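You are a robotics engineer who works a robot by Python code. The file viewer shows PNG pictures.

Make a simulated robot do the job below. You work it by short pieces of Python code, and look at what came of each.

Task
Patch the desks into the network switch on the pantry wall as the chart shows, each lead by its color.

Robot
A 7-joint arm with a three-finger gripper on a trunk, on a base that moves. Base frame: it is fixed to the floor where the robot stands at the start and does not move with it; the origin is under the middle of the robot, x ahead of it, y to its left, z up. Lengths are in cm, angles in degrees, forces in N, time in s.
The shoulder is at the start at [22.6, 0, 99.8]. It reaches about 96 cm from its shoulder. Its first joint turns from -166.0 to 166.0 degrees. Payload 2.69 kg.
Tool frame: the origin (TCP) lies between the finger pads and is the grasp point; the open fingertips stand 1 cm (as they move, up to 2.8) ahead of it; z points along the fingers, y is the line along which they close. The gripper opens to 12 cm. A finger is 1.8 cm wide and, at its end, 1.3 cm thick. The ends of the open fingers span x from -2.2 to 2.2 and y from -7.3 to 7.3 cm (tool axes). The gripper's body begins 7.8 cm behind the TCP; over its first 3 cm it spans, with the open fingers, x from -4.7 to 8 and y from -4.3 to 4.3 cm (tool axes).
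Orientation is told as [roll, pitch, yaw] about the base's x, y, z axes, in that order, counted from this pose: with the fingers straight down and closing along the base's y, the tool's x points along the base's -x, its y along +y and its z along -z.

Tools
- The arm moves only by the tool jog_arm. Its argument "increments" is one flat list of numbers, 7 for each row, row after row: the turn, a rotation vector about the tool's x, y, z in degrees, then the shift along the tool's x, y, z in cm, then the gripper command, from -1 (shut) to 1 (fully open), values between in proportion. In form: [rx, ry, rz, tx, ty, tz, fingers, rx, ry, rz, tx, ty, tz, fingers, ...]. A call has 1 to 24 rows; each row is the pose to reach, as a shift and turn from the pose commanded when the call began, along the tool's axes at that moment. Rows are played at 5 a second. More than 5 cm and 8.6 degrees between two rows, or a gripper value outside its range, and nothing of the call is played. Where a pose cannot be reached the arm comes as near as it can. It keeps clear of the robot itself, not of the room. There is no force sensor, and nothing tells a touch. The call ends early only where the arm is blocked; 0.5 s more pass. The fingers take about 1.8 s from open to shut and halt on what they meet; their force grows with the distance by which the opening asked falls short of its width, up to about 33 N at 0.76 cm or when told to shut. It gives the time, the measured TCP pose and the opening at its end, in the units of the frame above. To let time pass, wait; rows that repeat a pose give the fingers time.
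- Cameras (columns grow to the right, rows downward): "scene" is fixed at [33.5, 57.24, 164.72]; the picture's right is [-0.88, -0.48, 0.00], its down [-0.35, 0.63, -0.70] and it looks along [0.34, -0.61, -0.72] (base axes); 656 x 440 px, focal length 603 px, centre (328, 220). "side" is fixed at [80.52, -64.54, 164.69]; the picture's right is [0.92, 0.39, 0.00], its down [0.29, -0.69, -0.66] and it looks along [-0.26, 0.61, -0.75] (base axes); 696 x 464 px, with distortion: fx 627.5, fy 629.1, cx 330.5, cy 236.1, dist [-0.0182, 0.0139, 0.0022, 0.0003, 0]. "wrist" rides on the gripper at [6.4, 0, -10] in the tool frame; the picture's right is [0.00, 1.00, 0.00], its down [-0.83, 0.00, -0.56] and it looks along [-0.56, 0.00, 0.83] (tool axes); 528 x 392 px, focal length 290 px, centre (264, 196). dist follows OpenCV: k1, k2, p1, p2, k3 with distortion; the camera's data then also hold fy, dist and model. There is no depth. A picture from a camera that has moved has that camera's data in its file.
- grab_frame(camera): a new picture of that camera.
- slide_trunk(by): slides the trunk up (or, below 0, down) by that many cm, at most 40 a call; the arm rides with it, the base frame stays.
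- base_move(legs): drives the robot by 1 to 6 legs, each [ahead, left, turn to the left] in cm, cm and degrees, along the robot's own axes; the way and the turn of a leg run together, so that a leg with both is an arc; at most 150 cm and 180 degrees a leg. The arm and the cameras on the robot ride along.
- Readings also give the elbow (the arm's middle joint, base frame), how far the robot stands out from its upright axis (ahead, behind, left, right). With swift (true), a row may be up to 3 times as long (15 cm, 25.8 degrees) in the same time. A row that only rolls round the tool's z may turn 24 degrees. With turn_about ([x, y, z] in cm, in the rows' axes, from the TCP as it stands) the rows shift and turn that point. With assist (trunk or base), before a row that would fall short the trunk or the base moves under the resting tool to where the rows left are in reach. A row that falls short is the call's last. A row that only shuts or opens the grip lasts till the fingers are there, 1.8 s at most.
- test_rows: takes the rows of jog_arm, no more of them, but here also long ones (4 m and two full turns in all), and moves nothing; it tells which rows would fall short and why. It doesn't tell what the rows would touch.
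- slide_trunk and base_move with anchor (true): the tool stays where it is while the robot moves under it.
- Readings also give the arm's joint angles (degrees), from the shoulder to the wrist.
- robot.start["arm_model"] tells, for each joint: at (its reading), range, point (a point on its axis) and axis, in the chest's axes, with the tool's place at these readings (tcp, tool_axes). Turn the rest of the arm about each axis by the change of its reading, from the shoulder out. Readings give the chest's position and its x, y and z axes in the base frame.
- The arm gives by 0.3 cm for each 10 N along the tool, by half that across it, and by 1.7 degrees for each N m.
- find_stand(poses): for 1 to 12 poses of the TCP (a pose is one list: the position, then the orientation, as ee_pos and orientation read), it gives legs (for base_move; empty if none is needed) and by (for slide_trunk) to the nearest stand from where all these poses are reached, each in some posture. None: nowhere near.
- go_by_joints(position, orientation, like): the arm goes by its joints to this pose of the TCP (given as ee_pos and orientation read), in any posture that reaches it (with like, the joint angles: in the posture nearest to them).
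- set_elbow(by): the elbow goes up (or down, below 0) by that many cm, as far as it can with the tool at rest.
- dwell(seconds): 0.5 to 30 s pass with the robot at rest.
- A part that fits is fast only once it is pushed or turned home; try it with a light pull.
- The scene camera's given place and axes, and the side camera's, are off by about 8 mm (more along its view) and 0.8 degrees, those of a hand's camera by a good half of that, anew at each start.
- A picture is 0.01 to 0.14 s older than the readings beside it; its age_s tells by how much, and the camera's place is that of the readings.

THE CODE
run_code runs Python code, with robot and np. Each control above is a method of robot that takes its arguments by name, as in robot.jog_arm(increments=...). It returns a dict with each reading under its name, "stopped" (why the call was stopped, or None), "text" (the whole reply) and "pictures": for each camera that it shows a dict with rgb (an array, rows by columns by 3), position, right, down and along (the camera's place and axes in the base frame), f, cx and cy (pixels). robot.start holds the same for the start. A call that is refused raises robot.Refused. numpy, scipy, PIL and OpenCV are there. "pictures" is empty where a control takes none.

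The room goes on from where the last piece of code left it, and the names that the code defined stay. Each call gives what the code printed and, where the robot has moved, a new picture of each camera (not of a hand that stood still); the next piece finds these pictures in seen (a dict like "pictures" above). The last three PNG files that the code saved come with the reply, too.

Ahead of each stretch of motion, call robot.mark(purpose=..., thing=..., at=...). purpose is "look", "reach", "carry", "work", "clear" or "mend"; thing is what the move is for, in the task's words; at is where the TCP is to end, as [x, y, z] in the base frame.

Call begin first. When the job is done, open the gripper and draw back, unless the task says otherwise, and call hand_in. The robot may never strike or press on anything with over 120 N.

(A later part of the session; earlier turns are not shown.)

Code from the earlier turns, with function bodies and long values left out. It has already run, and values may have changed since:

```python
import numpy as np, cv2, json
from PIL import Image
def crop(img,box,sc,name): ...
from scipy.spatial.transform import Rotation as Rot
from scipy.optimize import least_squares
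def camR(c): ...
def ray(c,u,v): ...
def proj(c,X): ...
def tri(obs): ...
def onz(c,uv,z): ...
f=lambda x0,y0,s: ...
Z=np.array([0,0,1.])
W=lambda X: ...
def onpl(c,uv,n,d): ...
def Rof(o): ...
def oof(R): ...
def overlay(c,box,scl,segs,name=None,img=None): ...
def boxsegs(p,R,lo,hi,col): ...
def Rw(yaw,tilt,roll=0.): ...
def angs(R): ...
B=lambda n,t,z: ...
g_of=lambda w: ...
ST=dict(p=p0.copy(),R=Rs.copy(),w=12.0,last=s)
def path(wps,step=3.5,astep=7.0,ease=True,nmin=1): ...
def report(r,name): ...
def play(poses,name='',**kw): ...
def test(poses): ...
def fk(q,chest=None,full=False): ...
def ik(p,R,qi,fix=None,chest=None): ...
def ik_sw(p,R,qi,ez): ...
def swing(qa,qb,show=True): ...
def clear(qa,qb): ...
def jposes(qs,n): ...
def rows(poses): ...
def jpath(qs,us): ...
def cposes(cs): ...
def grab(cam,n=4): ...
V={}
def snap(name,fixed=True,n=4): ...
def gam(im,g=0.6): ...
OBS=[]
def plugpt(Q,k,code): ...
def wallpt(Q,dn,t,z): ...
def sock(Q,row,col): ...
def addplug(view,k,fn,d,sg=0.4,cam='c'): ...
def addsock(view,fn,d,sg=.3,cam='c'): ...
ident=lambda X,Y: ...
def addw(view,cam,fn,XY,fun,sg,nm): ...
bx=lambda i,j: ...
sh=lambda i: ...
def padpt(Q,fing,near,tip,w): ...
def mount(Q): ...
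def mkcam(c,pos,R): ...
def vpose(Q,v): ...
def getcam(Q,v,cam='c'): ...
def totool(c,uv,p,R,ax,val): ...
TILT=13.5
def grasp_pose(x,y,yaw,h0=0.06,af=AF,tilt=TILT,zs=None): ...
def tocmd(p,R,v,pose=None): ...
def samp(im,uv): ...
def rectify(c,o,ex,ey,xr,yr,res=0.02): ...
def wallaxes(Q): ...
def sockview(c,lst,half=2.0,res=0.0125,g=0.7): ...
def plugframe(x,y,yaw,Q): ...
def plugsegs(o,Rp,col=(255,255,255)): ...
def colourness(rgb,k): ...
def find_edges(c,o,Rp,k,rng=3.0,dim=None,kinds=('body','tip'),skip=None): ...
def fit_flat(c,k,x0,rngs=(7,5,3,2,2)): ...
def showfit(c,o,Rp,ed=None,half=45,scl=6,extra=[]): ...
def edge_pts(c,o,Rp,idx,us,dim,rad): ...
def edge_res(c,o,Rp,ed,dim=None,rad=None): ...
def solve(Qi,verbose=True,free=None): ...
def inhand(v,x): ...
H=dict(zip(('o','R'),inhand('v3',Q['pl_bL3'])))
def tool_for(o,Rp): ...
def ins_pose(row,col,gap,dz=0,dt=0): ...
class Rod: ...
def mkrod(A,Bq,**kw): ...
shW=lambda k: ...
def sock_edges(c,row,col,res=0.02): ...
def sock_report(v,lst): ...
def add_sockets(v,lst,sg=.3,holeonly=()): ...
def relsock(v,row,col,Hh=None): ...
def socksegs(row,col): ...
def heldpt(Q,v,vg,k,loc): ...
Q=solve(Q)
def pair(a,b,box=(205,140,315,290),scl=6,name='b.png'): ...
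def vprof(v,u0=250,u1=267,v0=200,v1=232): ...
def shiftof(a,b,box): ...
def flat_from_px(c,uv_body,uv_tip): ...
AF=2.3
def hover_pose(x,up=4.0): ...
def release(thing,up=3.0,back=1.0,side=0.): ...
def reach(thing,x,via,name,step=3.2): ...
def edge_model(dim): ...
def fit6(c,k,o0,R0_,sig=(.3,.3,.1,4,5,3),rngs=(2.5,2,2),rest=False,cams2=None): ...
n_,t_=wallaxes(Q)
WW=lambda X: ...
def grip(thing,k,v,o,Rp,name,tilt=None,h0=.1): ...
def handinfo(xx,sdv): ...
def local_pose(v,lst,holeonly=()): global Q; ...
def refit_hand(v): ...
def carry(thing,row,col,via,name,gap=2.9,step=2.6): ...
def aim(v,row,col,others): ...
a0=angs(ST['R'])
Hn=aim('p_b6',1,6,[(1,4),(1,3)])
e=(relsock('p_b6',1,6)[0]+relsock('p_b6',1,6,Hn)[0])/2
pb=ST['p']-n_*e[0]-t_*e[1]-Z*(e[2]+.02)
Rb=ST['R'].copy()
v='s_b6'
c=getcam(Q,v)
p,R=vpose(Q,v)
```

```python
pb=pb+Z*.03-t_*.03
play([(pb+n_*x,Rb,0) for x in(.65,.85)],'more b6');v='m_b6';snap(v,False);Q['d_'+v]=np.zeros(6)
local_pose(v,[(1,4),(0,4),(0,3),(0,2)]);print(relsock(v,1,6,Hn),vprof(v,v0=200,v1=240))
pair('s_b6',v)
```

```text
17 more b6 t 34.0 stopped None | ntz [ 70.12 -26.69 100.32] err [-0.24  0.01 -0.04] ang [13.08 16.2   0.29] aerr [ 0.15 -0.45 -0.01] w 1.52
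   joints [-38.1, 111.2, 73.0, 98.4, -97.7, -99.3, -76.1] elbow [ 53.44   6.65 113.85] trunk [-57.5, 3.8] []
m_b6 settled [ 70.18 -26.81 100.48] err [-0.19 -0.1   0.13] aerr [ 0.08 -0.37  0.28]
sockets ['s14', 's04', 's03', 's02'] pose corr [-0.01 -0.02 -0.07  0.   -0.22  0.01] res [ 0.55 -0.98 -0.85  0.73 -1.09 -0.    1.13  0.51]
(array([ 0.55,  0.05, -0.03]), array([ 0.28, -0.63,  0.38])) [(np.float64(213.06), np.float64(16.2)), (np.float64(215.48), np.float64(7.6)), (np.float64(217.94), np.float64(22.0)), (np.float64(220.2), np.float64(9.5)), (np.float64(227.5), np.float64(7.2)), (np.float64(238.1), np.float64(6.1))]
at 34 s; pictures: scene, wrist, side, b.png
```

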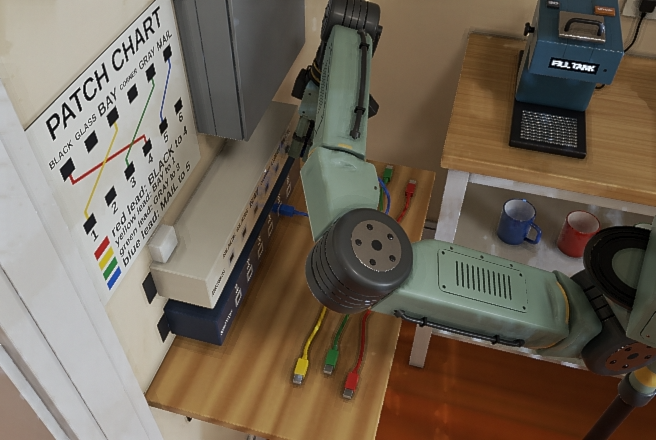

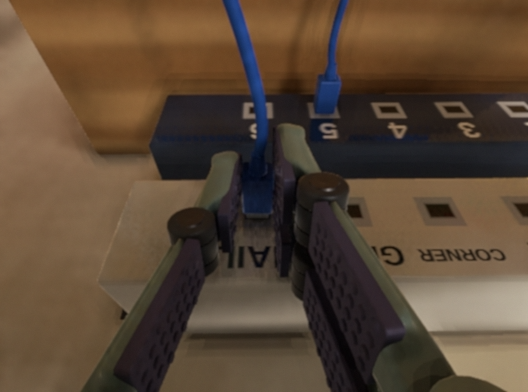

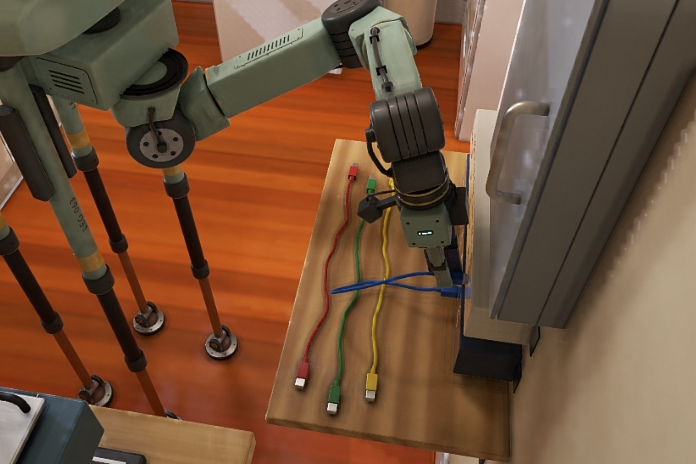

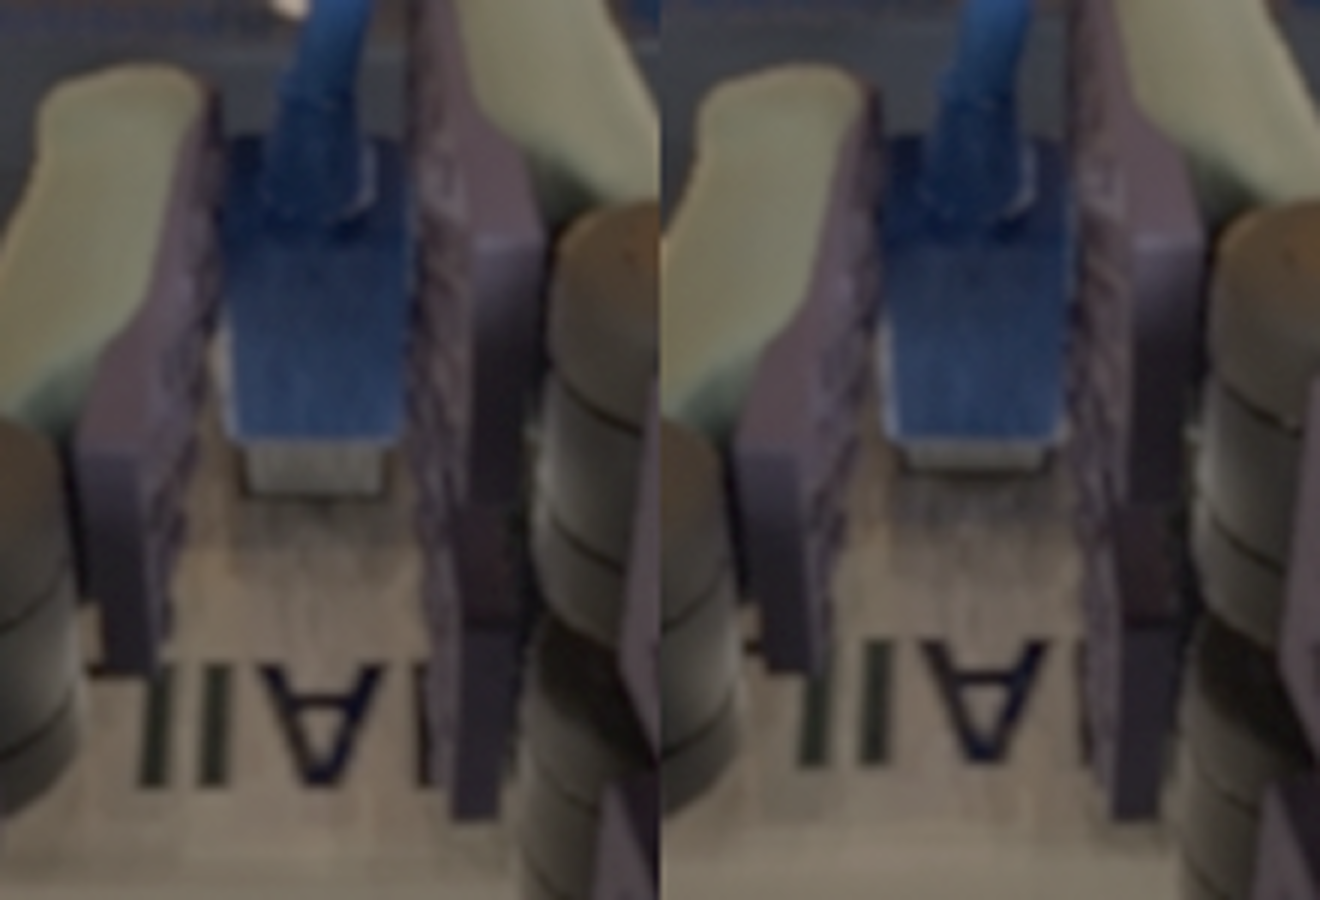

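```python
def seat_report(v,row,col,lst,Hh):
    Q['d_'+v]=np.zeros(6);local_pose(v,lst);print(v,'tip rel socket',*relsock(v,row,col,Hh))
play([(pb+n_*x,Rb,0) for x in(1.2,1.5,1.72)],'press b6');snap('f_b6',False)
play([(pb+n_*x,Rb,0) for x in(1.3,1.0)],'pull b6');snap('u_b6')
for v in('f_b6','u_b6'): seat_report(v,1,6,[(1,4),(0,4),(0,3),(0,2)],Hn);print(vprof(v,v0=200,v1=240))
print('face shift',shiftof('f_b6','u_b6',(244,226,274,268)),'plug shift',shiftof('f_b6','u_b6',(248,165,270,205)))
pair('f_b6','u_b6')
```

```text
18 press b6 t 34.8 stopped None | ntz [ 70.67 -26.67 100.4 ] err [-0.57  0.03  0.04] ang [13.07 16.    0.58] aerr [ 0.14 -0.65  0.28] w 1.52
   joints [-37.6, 111.0, 73.3, 97.0, -97.5, -99.5, -74.9] elbow [ 53.53   6.41 113.59] trunk [-57.5, 3.8] []
f_b6 settled [ 70.85 -26.7  100.36] err [-0.39 -0.    0.01] aerr [-0.11 -0.76  0.26]
19 pull b6 t 35.5 stopped None | ntz [ 70.7  -26.71 100.21] err [ 0.19 -0.   -0.15] ang [12.87 17.1  -0.1 ] aerr [-0.06  0.45 -0.4 ] w 1.52
   joints [-38.5, 111.3, 73.5, 98.5, -97.2, -98.2, -75.7] elbow [ 53.45   6.81 113.91] trunk [-57.5, 3.8] []
u_b6 settled [ 70.73 -26.77 100.35] err [ 0.22 -0.07 -0.01] aerr [-0.12  0.32 -0.07]
skip f_b6 (0, 2) [-0.69  0.21 -0.45  0.44]
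sockets ['s14', 's04', 's03'] pose corr [-0.01 -0.06  0.03 -0.09 -0.07 -0.  ] res [ 0.39 -0.02 -0.79 -0.1   0.15  0.15]
f_b6 tip rel socket [ 1.19  0.1  -0.09] [ 0.08 -0.07  0.31]
[(np.float64(213.14), np.float64(5.9)), (np.float64(220.72), np.float64(10.7)), (np.float64(226.98), np.float64(6.0)), (np.float64(230.88), np.float64(3.3)), (np.float64(236.72), np.float64(4.0))]
skip u_b6 (0, 2) [-0.67  0.   -0.51  0.36]
sockets ['s14', 's04', 's03'] pose corr [ 0.02  0.    0.02 -0.09 -0.11  0.02] res [ 0.34 -0.14 -0.47  0.53 -0.02 -0.29]
u_b6 tip rel socket [ 1.16  0.07 -0.03] [ 0.09 -1.18 -0.03]
[(np.float64(204.96), np.float64(2.6)), (np.float64(211.12), np.float64(2.4)), (np.float64(213.26), np.float64(6.0)), (np.float64(220.8), np.float64(9.5)), (np.float64(227.26), np.float64(6.1)), (np.float64(230.04), np.float64(3.8)), (np.float64(237.48), np.float64(4.4))]
face shift [-0.47  0.54] plug shift [0.   0.02]
at 35 s; pictures: scene, wrist, side, b.png
```

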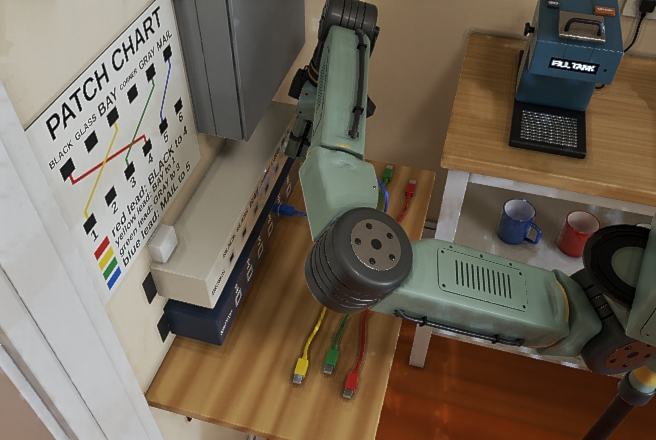

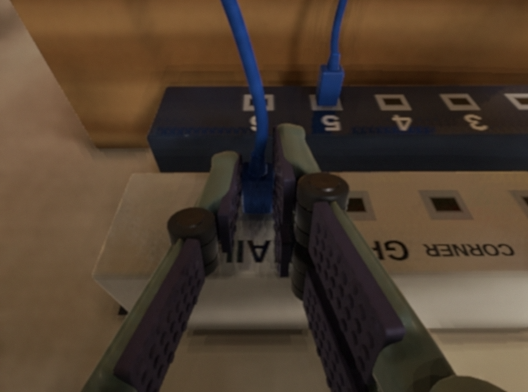

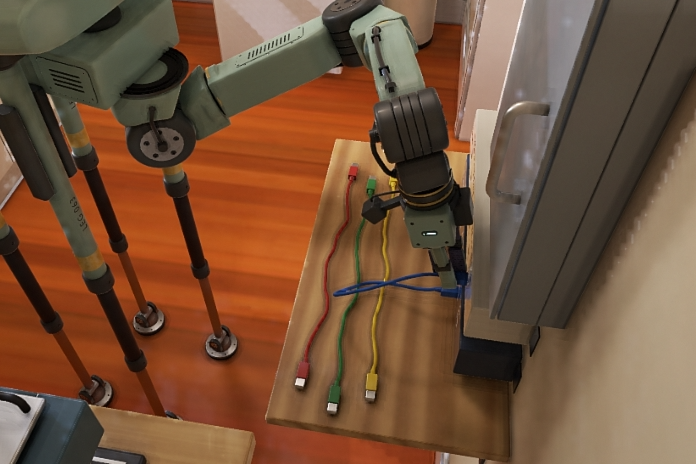

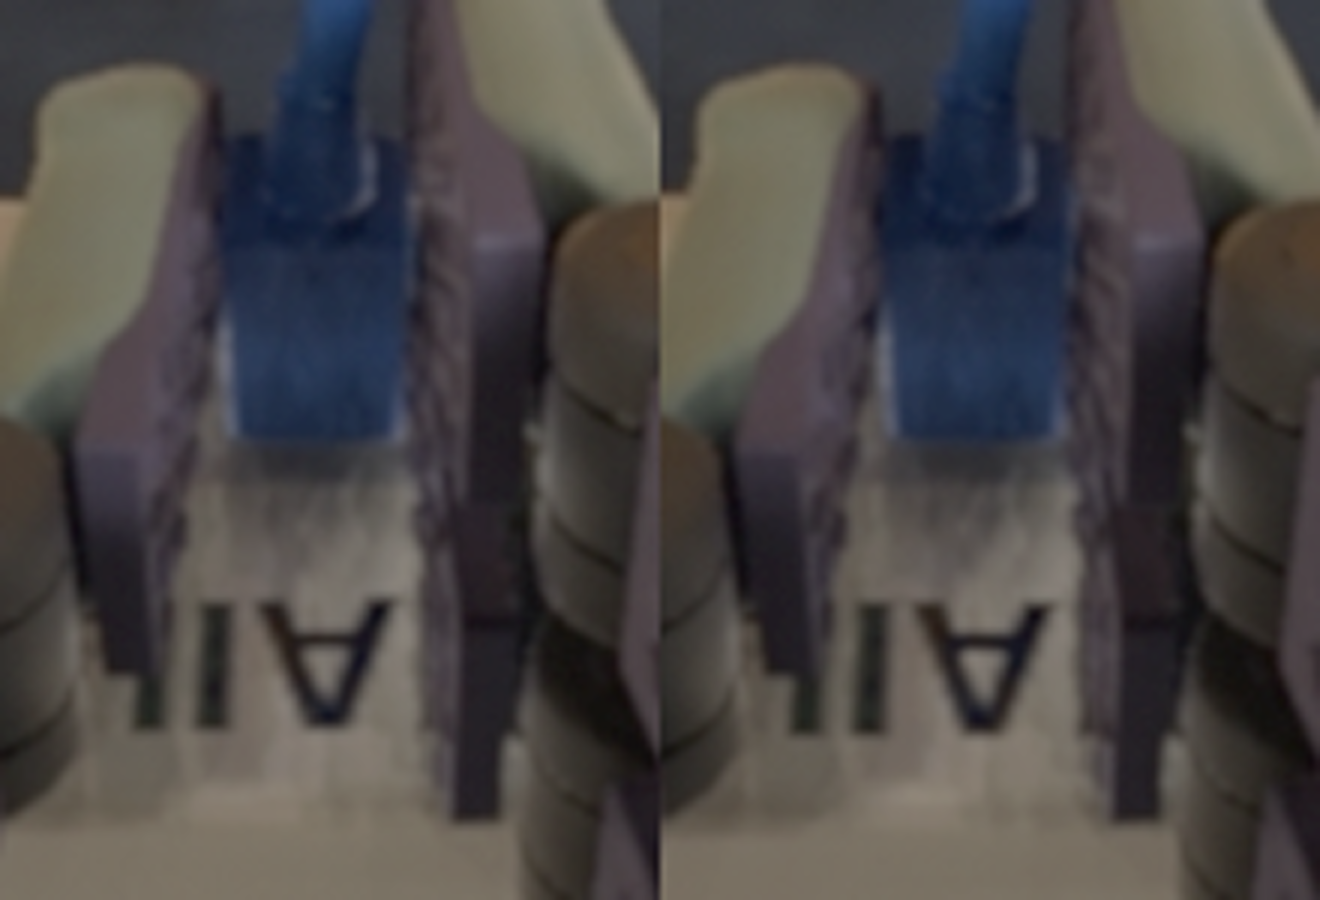

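```python
release('blue lead',up=2.8)
cs=getcam(Q,'u_b6','side');print(fit_flat(cs,'y',Q['pl_yL'],(2,2))[0],Q['pl_yL'])
d=reach('yellow lead',Q['pl_yL'],[(B(65.5,-15,101),(45,TILT,0),3.0),(B(62,-1,95),(88,TILT,0),3.0)],'h_yL')
def look_plug(v,k,x0,rngs=(7,5,3,2,2)):
    c=getcam(Q,v);x,ed,m=fit_flat(c,k,x0,rngs)
    (o,Rp),xx,sdv,ed=fit6(c,k,*plugframe(*x,Q),sig=(.3,.3,.3,4,5,3),rest=True)
    print('flat',x,'moved',x-x0,'6dof',xx,'+-',sdv,'ntz',W(o),Rot.from_matrix(Rp).as_euler('ZYX',degrees=True))
    Image.fromarray(showfit(c,o,Rp,ed,half=50,scl=8)).save('a.png');return o,Rp
oP,RP=look_plug('h_yL','y',Q['pl_yL'])
```

```text
20 release t 36.9 stopped None | ntz [ 69.46 -26.63 103.07] err [-0.06  0.09 -0.09] ang [13.19 16.5   0.29] aerr [ 0.26 -0.15 -0.01] w 3.0
   joints [-38.0, 113.1, 70.8, 97.2, -99.6, -101.3, -76.0] elbow [ 52.91   6.38 115.21] trunk [-57.5, 3.8] []
[ 58.31  19.27 104.66] [ 58.37  19.36 105.43]
14 rows
21 h_yL t 40.1 stopped None | ntz [61.14  3.66 91.28] err [-0.17  0.11 -0.04] ang [105.55  13.4    0.19] aerr [ 0.12 -0.1   0.19] w 3.0
   joints [-80.9, 110.1, 78.2, 120.1, -105.8, -101.1, -146.0] elbow [ 37.88  25.44 112.57] trunk [-57.5, 3.8] []
h_yL settled [61.25  3.58 91.24] err [-0.06  0.04 -0.08] aerr [ 0.02 -0.03  0.4 ]
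flat [ 58.33  19.28 105.75] moved [-0.04 -0.07  0.32] 6dof [-0.15  0.03  0.23 -0.65  0.82 -0.74] +- [0.11 0.02 0.15 0.61 1.23 2.14] ntz [61.1   6.26 84.85] [105.1    0.82  -0.74]
at 40 s; pictures: scene, wrist, side, a.png
```

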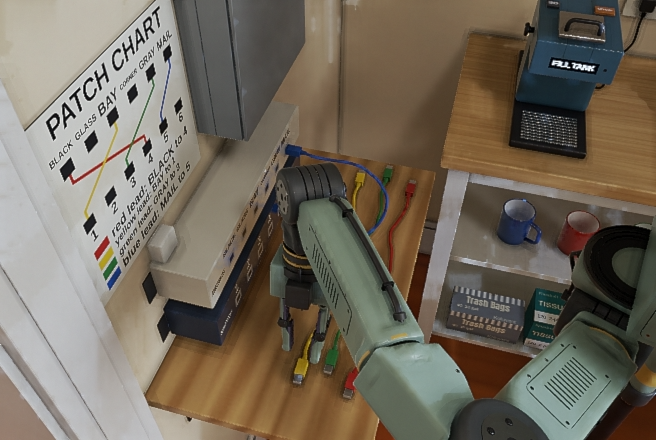

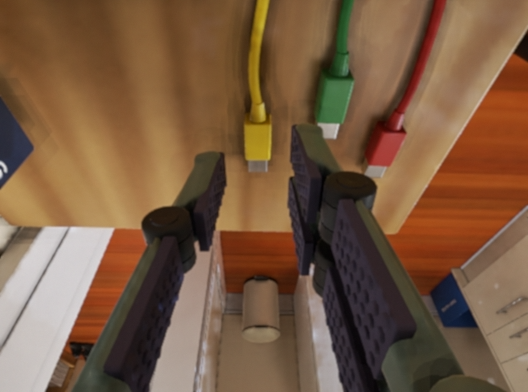

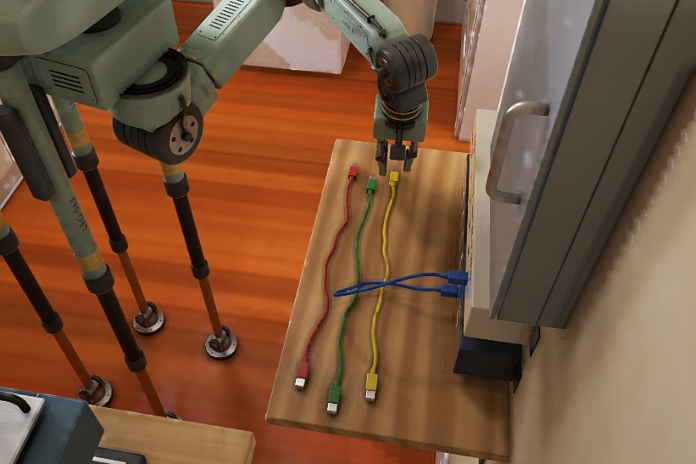

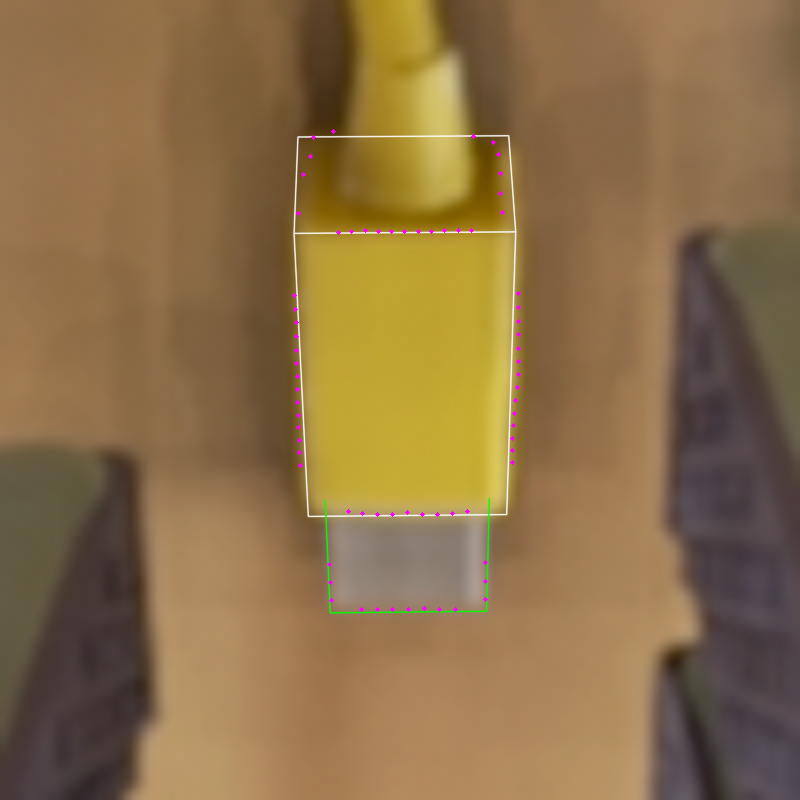

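```python
def fit6(c,k,o0,R0_,sig=(.3,.3,.1,4,5,3),rngs=(2.5,2,2),rest=False):
    x=np.zeros(7);sig=np.r_[sig,.4]
    def pose(x):
        Rp=R0_@Rot.from_euler('ZYX',x[3:6],degrees=True).as_matrix();piv=np.array([-1.5,0,0])
        return o0+R0_@(piv+x[:3])-Rp@piv,Rp
    EM=edge_model(Q['dim'])
    cre=[i for i,E in enumerate(EM) if E[4]=='body' and E[0][0]<-1 and E[1][0]<-1 and E[0][2]>0]
    side=[i for i,E in enumerate(EM) if E[4]=='body' and abs(E[0][0]-E[1][0])>1]
    for rng in rngs:
        ed=find_edges(c,*pose(x),k,rng,kinds=('body',) if rng>3 else('body','tip'))
        wg=np.array([.4 if e[0] in cre else 1. for e in ed]);dl=np.array([1. if e[0] in side else 0. for e in ed])
        def rs(x):
            o,Rp=pose(x);e=(edge_res(c,o,Rp,ed)+dl*x[6])/.6;e=np.sign(e)*np.sqrt(2*(np.sqrt(1+e*e)-1))*.6*wg;r=[e,x/sig]
            if rest:
                L,w,h=Q['dim'][:3];cs_=np.array([[a,b,-h/2] for a in(-L,0) for b in(-w/2,w/2)]);r.append([((o+cs_@Rp.T)[:,2].min()-Q['zs'][0])/.07])
            return np.concatenate(r)
        s_=least_squares(rs,x);x=s_.x
    return pose(x),x,np.sqrt(np.diag(np.linalg.inv(s_.jac.T@s_.jac))),ed
def grip(thing,k,v,o,Rp,name,tilt=None,h0=.1,wd=2.3,psig=2.):
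    yaw,pitch,roll=Rot.from_matrix(Rp).as_euler('ZYX',degrees=True)
    tilt=TILT-max(0,pitch)*.6 if tilt is None else tilt
    p,R=grasp_pose(o[0],o[1],yaw,h0=h0,af=AF,tilt=tilt);pc,Rc_=tocmd(p,R,v)
    ps=path([(pc+Z*1.6,angs(Rc_),wd),(pc,angs(Rc_),wd)],step=1.6)+[(pc,Rc_,0.0)]
    robot.mark(purpose="reach",thing=thing,at=[float(z) for z in pc])
    play(ps,name);snap(name);Q['d_'+name]=np.zeros(6);c=getcam(Q,name);pv,Rv=vpose(Q,name)
    ot=Rv.T@(o-pv);ot[1]=0.02;R1=Rv@Rw(0,tilt+pitch,.3).T
    (o2,R2),xx,sdv,ed=fit6(c,k,pv+Rv@ot,R1,sig=(.25,.1,.15,1.,psig,.5),rngs=(5,3,2,2),rest=True)
    H.update(o=Rv.T@(o2-pv),R=Rv.T@R2,k=k,v=name);handinfo(xx,sdv)
    Image.fromarray(showfit(c,o2,R2,ed,half=50,scl=8)).save('a.png')
oP,RP=look_plug('h_yL','y',Q['pl_yL'])
x=fit_flat(getcam(Q,'h_yL'),'y',Q['pl_yL'])[0];x[2]=105.3
grip('yellow lead','y','h_yL',*plugframe(*x,Q),'g_yL',wd=2.2,psig=1.)
```

```text
flat [ 58.33  19.28 105.75] moved [-0.04 -0.07  0.32] 6dof [-0.02  0.03  0.03 -0.81 -0.59 -0.34  0.64] +- [0.05 0.02 0.06 0.59 0.98 1.96 0.18] ntz [61.09  6.4  84.69] [104.94  -0.59  -0.34]
22 g_yL t 41.9 stopped None | ntz [61.09  3.56 87.18] err [-0.22  0.11 -0.22] ang [105.51  13.7   -0.39] aerr [0.22 0.17 0.01] w 1.53
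   joints [-80.5, 107.3, 82.4, 123.0, -101.2, -98.3, -148.3] elbow [ 37.92  25.92 110.92] trunk [-57.5, 3.8] []
g_yL settled [61.09  3.42 87.41] err [-0.22 -0.02  0.01] aerr [0.16 0.07 0.24]
fit [ 0.04 -0.01  0.09 -0.92 -0.33  0.01  0.51] +- [0.06 0.01 0.05 0.54 0.6  0.48 0.19]
in hand [-2.32 -0.02  3.3 ] tool angles in plug frame [ 0.92 13.17  0.3 ] shoulder from tip centre [ 2.39  0.02 -0.04]
at 42 s; pictures: scene, wrist, side, a.png
```

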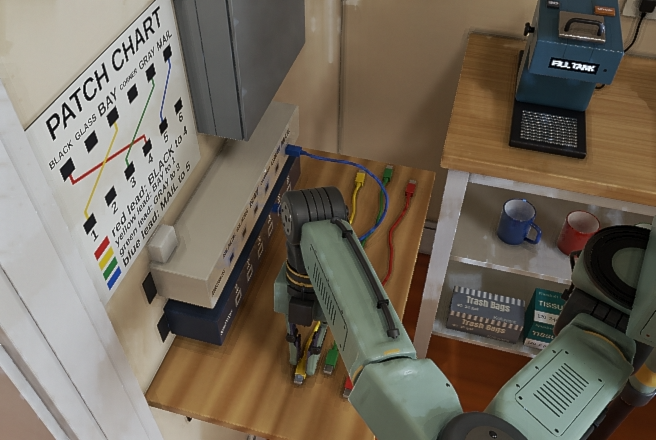

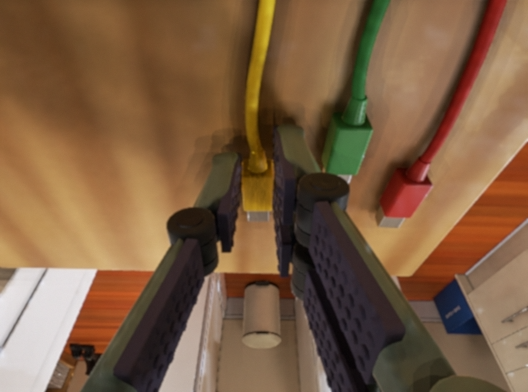

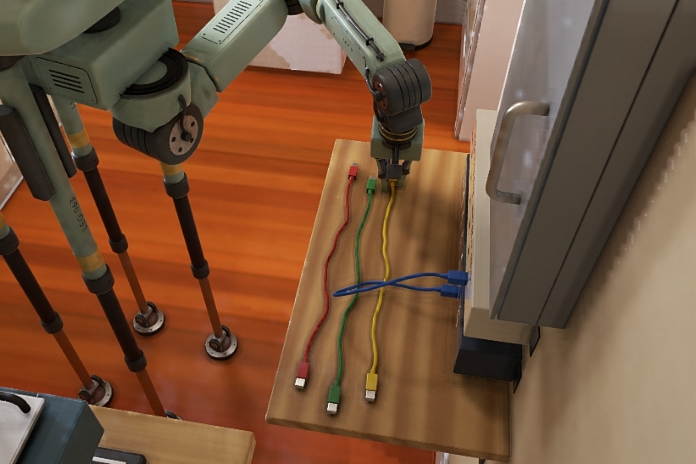

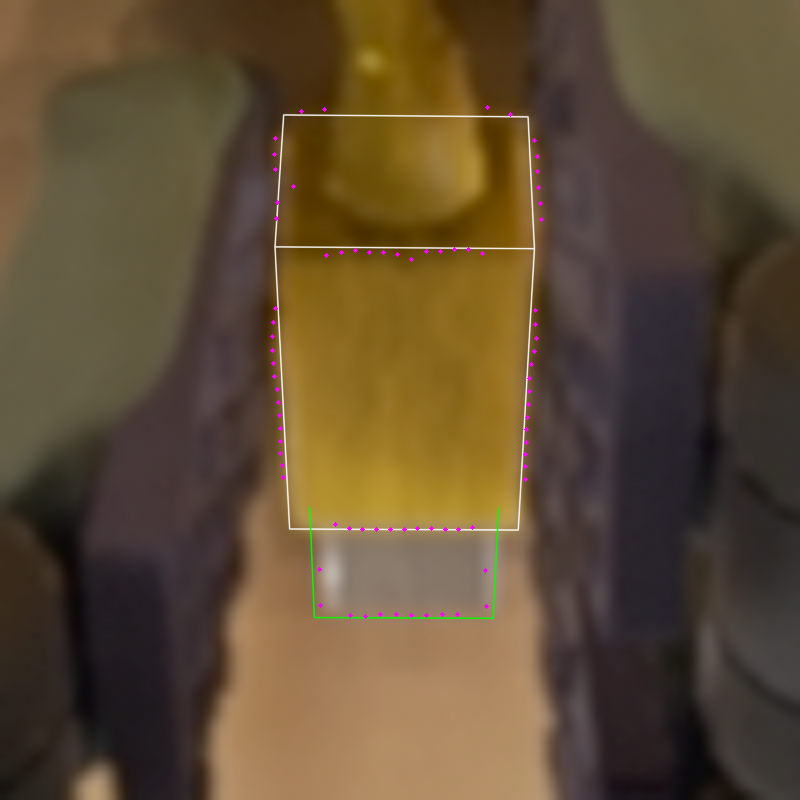

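```python
H['R']=Rw(0.4,13.3,.3).T
a0=angs(ST['R']);print(W(ins_pose(0,1,2.9)[0]))
carry('yellow lead',0,1,[(ST['p']+Z*3+n_*.5,a0+[-6,0,0],0),(B(65.3,0.6,91.8),(55,TILT,0),0)],'p_y1')
Hn=aim('p_y1',0,1,[(0,3),(0,4)])
```

```text
[67.73 -1.76 91.02]
15 rows
23 p_y1 t 45.3 stopped None | ntz [67.65 -1.74 90.92] err [-0.08  0.02 -0.1 ] ang [13.37 13.4   0.29] aerr [ 0.04  0.1  -0.01] w 1.53
   joints [-77.1, 98.5, 72.8, 119.3, -94.5, -93.6, -56.9] elbow [ 40.29  25.89 106.85] trunk [-57.5, 3.8] []
p_y1 settled [67.54 -1.8  91.13] err [-0.19 -0.04  0.11] aerr [ 0.22 -0.05  0.15]
skip p_y1 (0, 4) [-0.39  0.52 -0.49  0.41]
sockets ['s01', 's03'] pose corr [ 0.05  0.07 -0.    0.04  0.    0.02] res [-0.05  0.13  0.13 -0.07]
change in hand [ 0.    0.01  0.    0.03  0.22 -0.07  0.44]
tip rel socket (grasp fit) [-1.86  0.05  0.1 ] [0.24 0.04 0.18]
tip rel socket (refit)     [-1.86  0.06  0.09] [0.26 0.27 0.11]
at 45 s; pictures: scene, wrist, side, a.png, b.png
```

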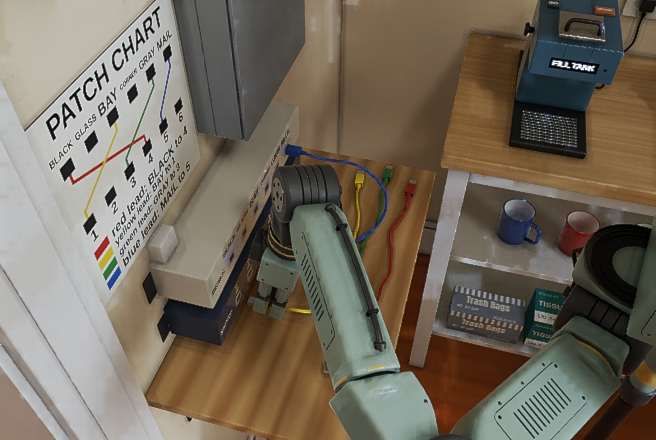

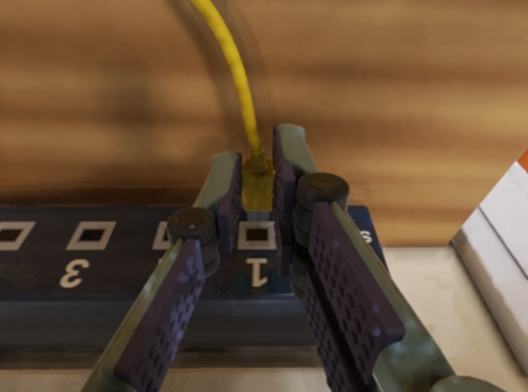

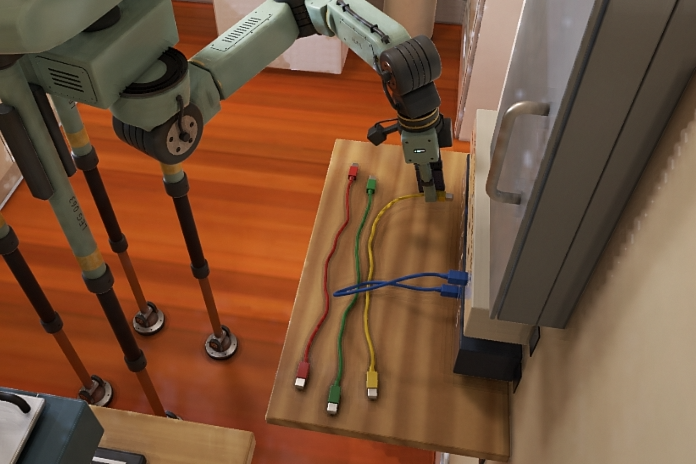

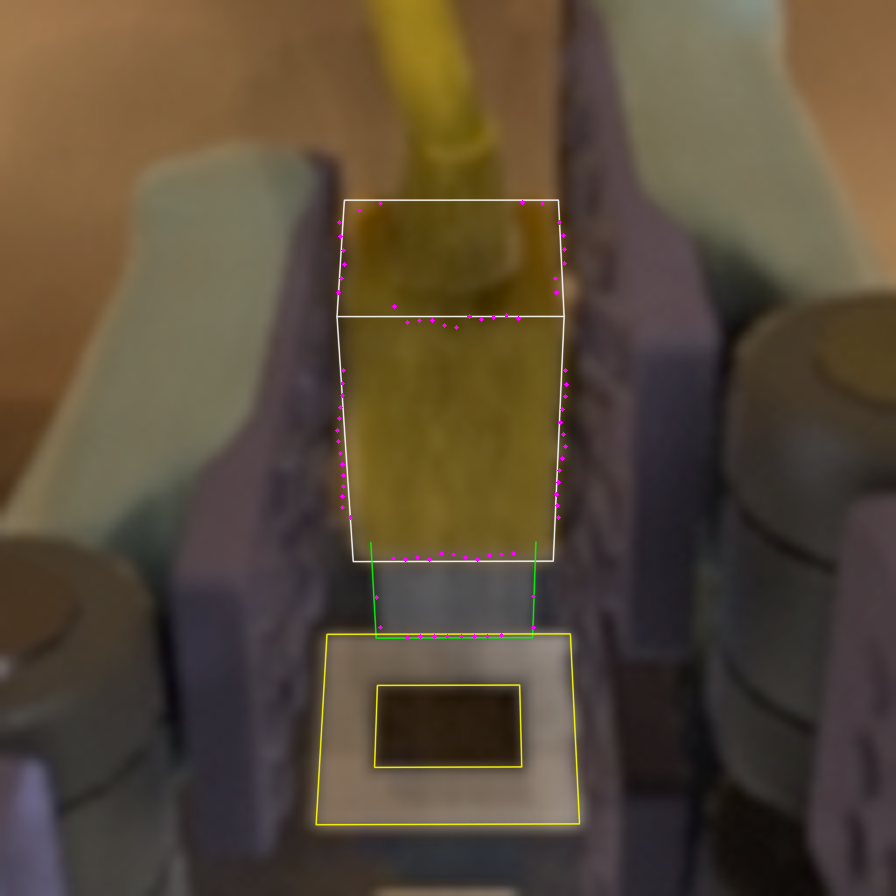

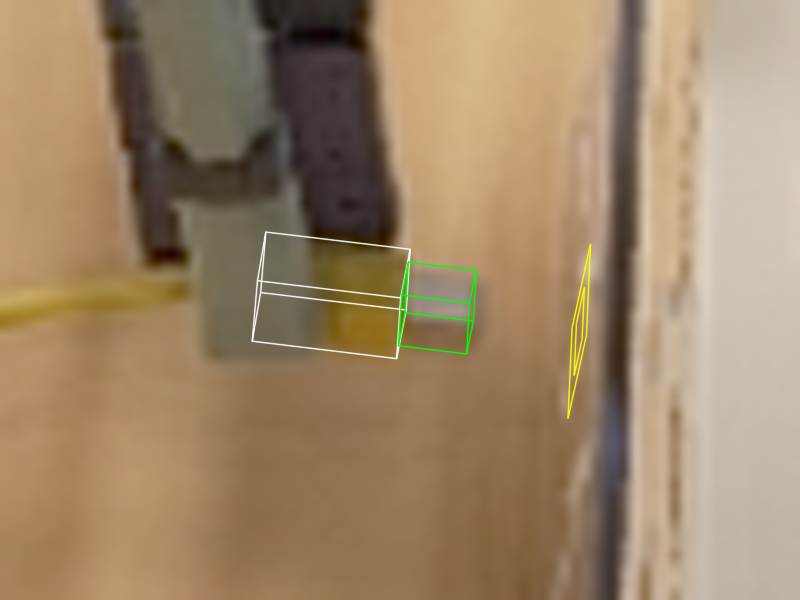

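```python
def insert(thing,v,row,col,Hh,lst,nm):
    global pb,Rb
    e=(relsock(v,row,col)[0]+relsock(v,row,col,Hh)[0])/2
    off=vpose(Q,v)[0]-V[v]['cp'];lag=np.clip(off@n_+.13,-.05,.25)   # arm play: it lags about 1.3 mm going forward
    pb=ST['p']-n_*(e[0]-lag)-t_*e[1]-Z*e[2];Rb=ST['R'].copy();print('e',e,'offset',WW(off)+[Q['wall'][1],0,0])
    robot.mark(purpose="work",thing=thing,at=[float(z) for z in pb+n_*1.17])
    r=play([(pb+n_*x,Rb,0) for x in(-1.05,-.45,-.05,.35,.75,1.2,1.55)],'press '+nm);snap('f_'+nm,False)
    seat_report('f_'+nm,row,col,lst,Hh);dep=relsock('f_'+nm,row,col,Hh)[0][0]
    if r['stopped'] is None and dep>1.02:
        play([(pb+n_*x,Rb,0) for x in(1.15,.82)],'pull '+nm);snap('u_'+nm);seat_report('u_'+nm,row,col,lst,Hh)
        print('face shift',shiftof('f_'+nm,'u_'+nm,(244,226,274,264)),'plug shift',shiftof('f_'+nm,'u_'+nm,(248,165,270,205)))
        print(vprof('f_'+nm,v0=200,v1=230),vprof('u_'+nm,v0=200,v1=230));pair('f_'+nm,'u_'+nm)
    else: pair(v,'f_'+nm)
insert('yellow lead','p_y1',0,1,Hn,[(0,3),(0,2)],'y1')
```

```text
e [-1.86  0.05  0.1 ] offset [-0.13  0.02  0.1 ]
24 press y1 t 47.0 stopped None | ntz [70.51 -1.75 90.98] err [-0.64  0.03  0.05] ang [13.59 12.5   0.39] aerr [ 0.26 -0.8   0.09] w 1.53
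   joints [-73.3, 98.4, 74.4, 113.0, -93.4, -94.1, -54.4] elbow [ 42.15  24.56 106.02] trunk [-57.5, 3.8] []
f_y1 settled [70.46 -1.87 91.03] err [-0.68 -0.09  0.1 ] aerr [ 0.41 -0.79  0.17]
sockets ['s03', 's02'] pose corr [ 0.05  0.11  0.03  0.04 -0.    0.  ] res [ 0.02 -0.26  0.11  0.37]
f_y1 tip rel socket [ 1.04  0.01 -0.03] [0.45 1.   0.13]
25 pull y1 t 47.8 stopped None | ntz [70.55 -1.76 90.88] err [ 0.14  0.02 -0.05] ang [13.77 13.6   0.29] aerr [ 0.44  0.3  -0.01] w 1.53
   joints [-74.0, 98.1, 74.0, 114.1, -92.7, -93.6, -54.9] elbow [ 41.75  24.71 105.92] trunk [-57.5, 3.8] []
u_y1 settled [70.49 -1.81 91.01] err [ 0.08 -0.02  0.09] aerr [0.24 0.18 0.08]
sockets ['s03', 's02'] pose corr [ 0.01  0.05 -0.02  0.    0.    0.02] res [ 0.06  0.1   0.   -0.09]
u_y1 tip rel socket [ 1.06  0.01 -0.02] [0.29 0.04 0.01]
face shift [-0.18  0.85] plug shift [-0.16  0.2 ]
[(np.float64(219.26), np.float64(16.6)), (np.float64(228.6), np.float64(33.4))] [(np.float64(219.36), np.float64(14.6))]
at 48 s; pictures: scene, wrist, side, b.png
```

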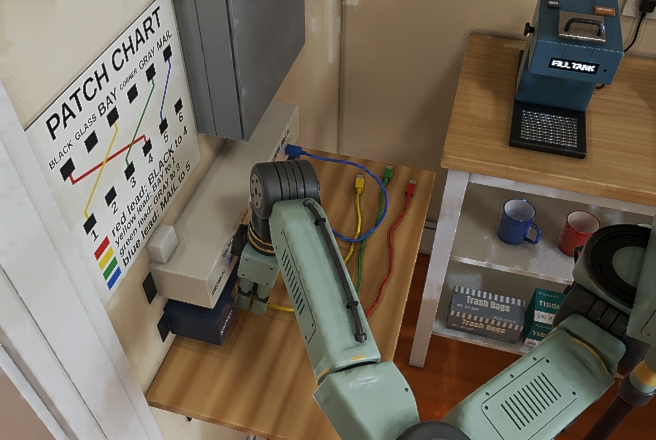

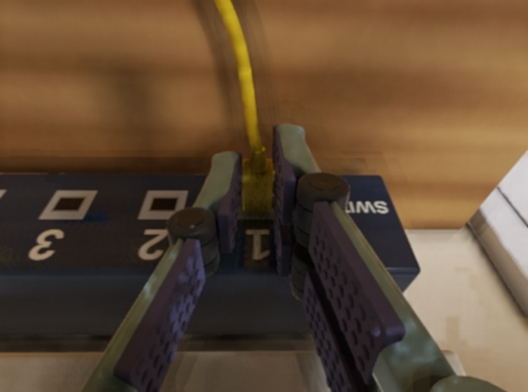

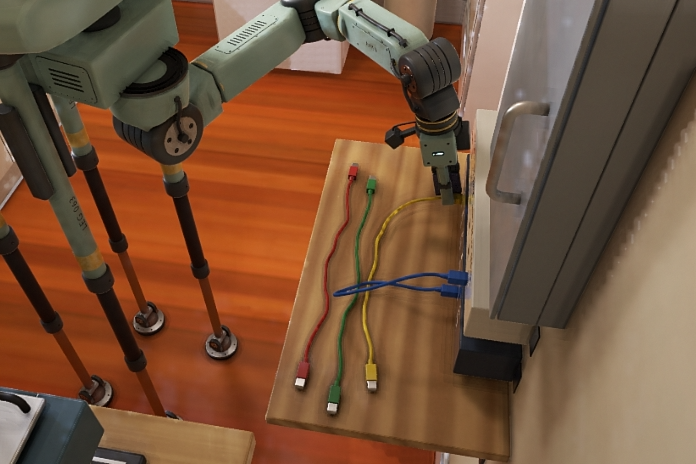

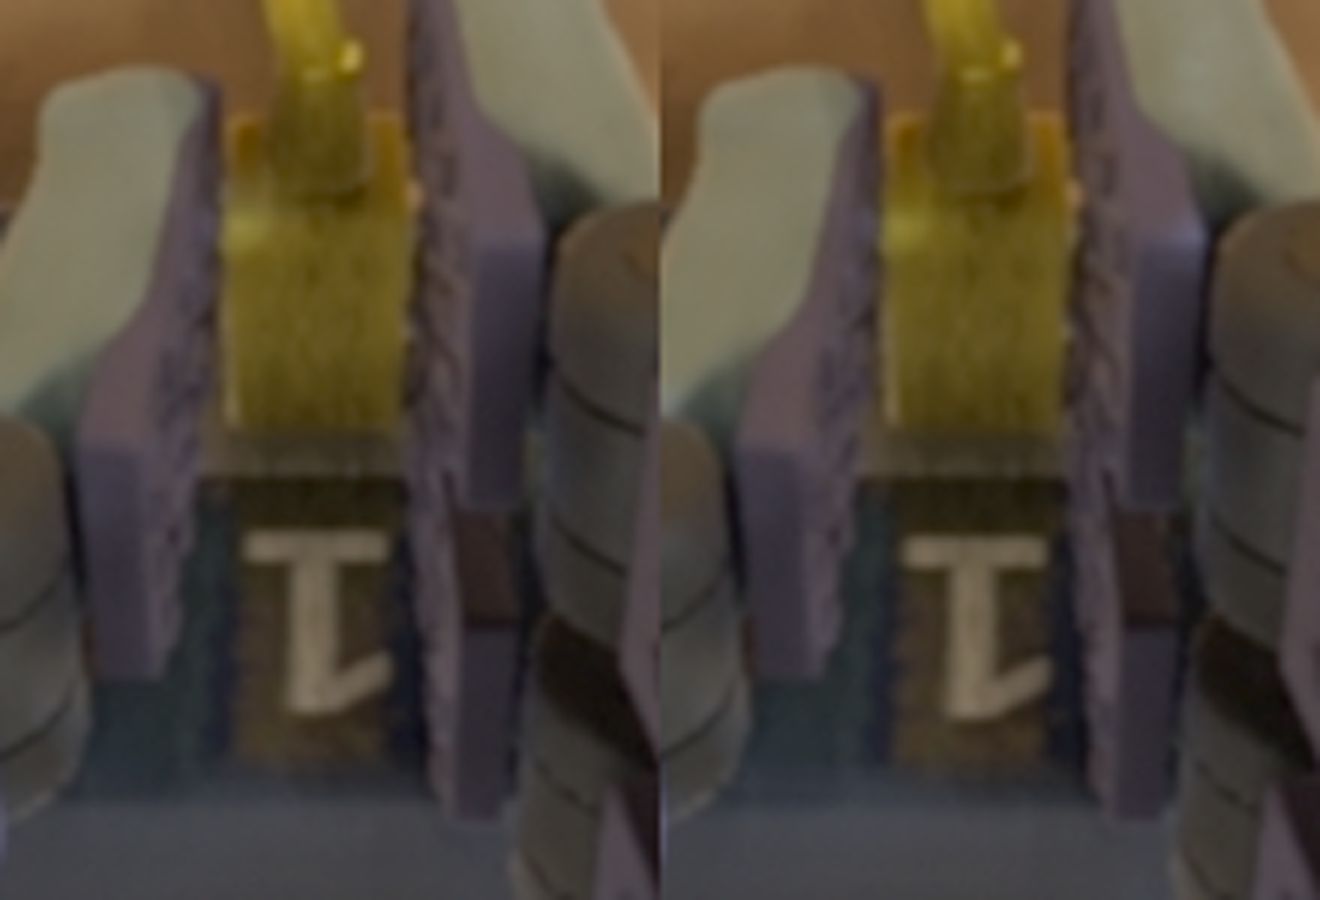

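```python
release('yellow lead',up=2.8)
d=reach('green lead',Q['pl_gL'],[(B(63,-0.8,94),(55,TILT,0),3.0)],'h_gL')
oP,RP=look_plug('h_gL','g',Q['pl_gL'])
for (ell,mp,mu) in [(13,24,.6),(15,24,1.),(12,12,.6)]:
    rd=mkrod(shW('gL'),shW('gR'),ell=ell,mp=mp,mu=mu)
    rd.follow([(shW('gL')+[.8,0,3.5],84),(np.array([64,-2,91.]),45),(np.array([69,-10.5,89.5]),5),(np.array([73.6,-11.7,88.3]),0)]);print(rd.end(),'belly n',rd.X[:,0].min().round(1))
```

```text
26 release t 49.3 stopped None | ntz [69.16 -1.72 93.67] err [-0.26  0.07 -0.06] ang [13.45 13.4   0.19] aerr [ 0.12  0.1  -0.11] w 3.01
   joints [-74.9, 100.5, 70.8, 114.4, -96.5, -95.3, -55.0] elbow [ 41.2   24.93 107.63] trunk [-57.5, 3.8] []
13 rows
27 h_gL t 52.4 stopped None | ntz [57.25  0.81 91.3 ] err [-0.09  0.06 -0.02] ang [103.48  13.6   -0.1 ] aerr [ 0.16  0.1  -0.1 ] w 3.01
   joints [-82.4, 113.0, 75.8, 127.9, -110.0, -98.2, -150.8] elbow [ 36.54  24.86 115.01] trunk [-57.5, 3.8] []
h_gL settled [57.22  0.77 91.26] err [-0.12  0.01 -0.06] aerr [0.05 0.   0.13]
flat [ 55.07  15.75 102.89] moved [-0.12 -0.07 -0.42] 6dof [ 0.02 -0.01 -0.02  0.18 -0.   -0.46  0.  ] +- [0.05 0.02 0.06 0.6  0.95 1.89 0.18] ntz [57.16  3.67 84.63] [103.07  -0.    -0.46]
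[ 58.59 -42.8   84.51 -64.5 ] belly n 54.2
[ 58.72 -42.44  84.51 -64.33] belly n 54.1
[ 58.89 -43.33  84.5  -66.23] belly n 54.6
at 52 s; pictures: scene, wrist, side, a.png
```

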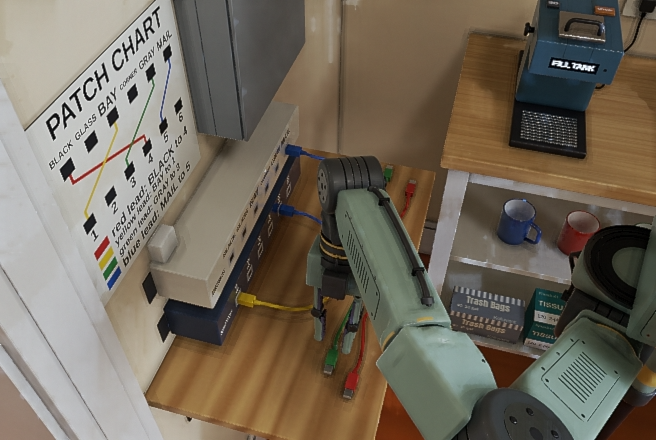

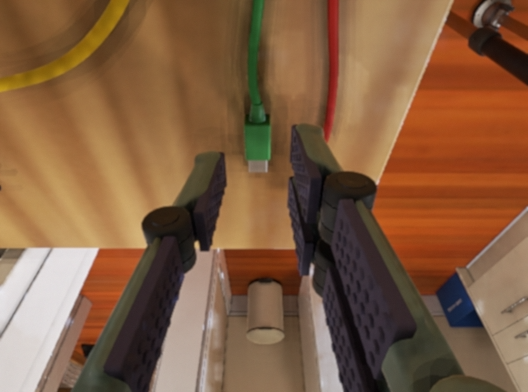

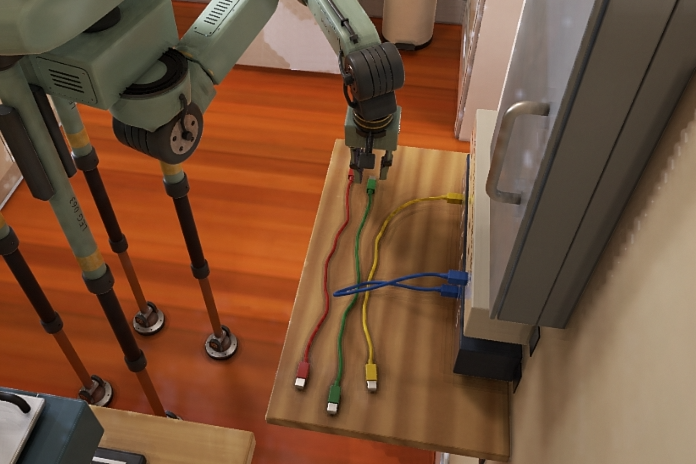

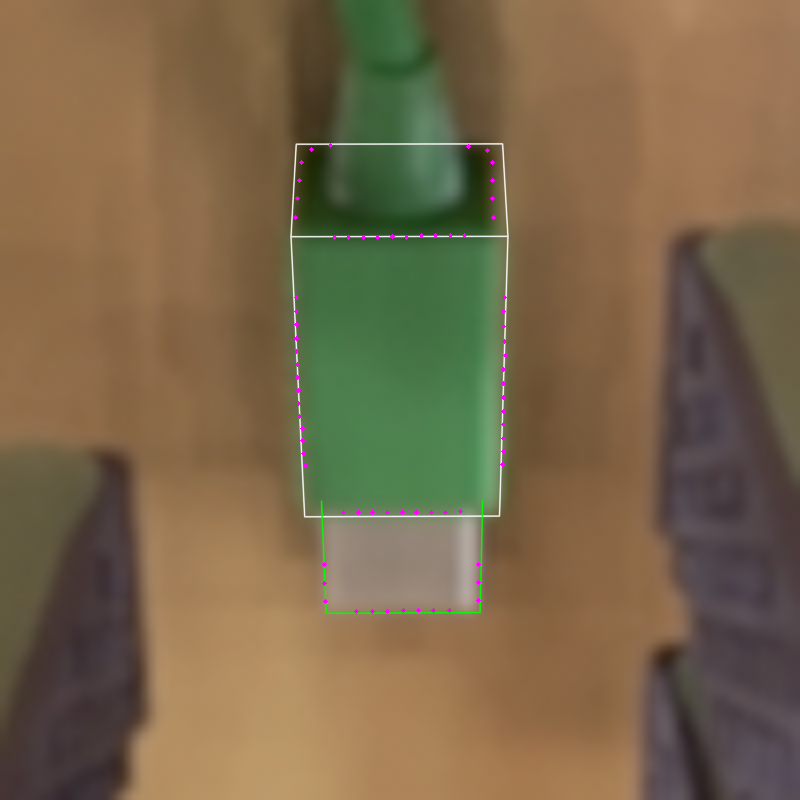

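```python
grip('green lead','g','h_gL',oP,RP,'g_gL',wd=2.2,psig=1.)
routes={'A':[(shW('gL')+[.8,0,3.5],84),(np.array([65,2,91.]),40),(np.array([69,-4,91.5]),0),(np.array([70.7,-11.7,88.3]),0)],
'B':[(shW('gL')+[.8,0,3.5],80),(np.array([63,2,92.]),25),(np.array([67,-4,92]),0),(np.array([70.7,-11.7,88.3]),0)],
'C':[(shW('gL')+[.8,1,3.5],80),(np.array([65,4,92.]),30),(np.array([69,-3,92]),-10),(np.array([70.7,-11.7,88.3]),0)]}
for nm,rt in routes.items():
    for (ell,mp,mu) in [(13,24,.6),(12,12,.6)]:
        rd=mkrod(shW('gL'),shW('gR'),ell=ell,mp=mp,mu=mu);rd.follow(rt+[(np.array([73.6,-11.7,88.3]),0)]);print(nm,rd.end(),'belly n',rd.X[:,0].min().round(1))
```

```text
28 g_gL t 54.3 stopped None | ntz [57.18  0.81 87.3 ] err [-0.14  0.08 -0.09] ang [103.2  13.5   0. ] aerr [0.18 0.   0.13] w 1.52
   joints [-81.6, 111.2, 81.1, 130.3, -105.5, -94.8, -152.2] elbow [ 37.01  24.9  113.27] trunk [-57.5, 3.8] []
g_gL settled [57.21  0.66 87.23] err [-0.11 -0.06 -0.15] aerr [-0.05  0.04  0.27]
fit [-0.11 -0.01 -0.04  0.39  0.03  0.01 -0.08] +- [0.06 0.01 0.06 0.53 0.65 0.49 0.21]
in hand [-2.2   0.02  3.25] tool angles in plug frame [-0.39 13.53  0.29] shoulder from tip centre [2.27 0.   0.  ]
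A [ 58.35 -39.67  84.51 -56.32] belly n 52.5
A [ 58.54 -39.77  84.52 -56.76] belly n 52.6
B [ 58.12 -38.22  84.51 -52.57] belly n 51.8
B [ 58.46 -38.24  84.52 -52.59] belly n 51.9
C [ 58.14 -36.65  84.51 -48.35] belly n 51.2
C [ 58.4  -36.62  84.52 -48.65] belly n 51.2
at 54 s; pictures: scene, wrist, side, a.png
```

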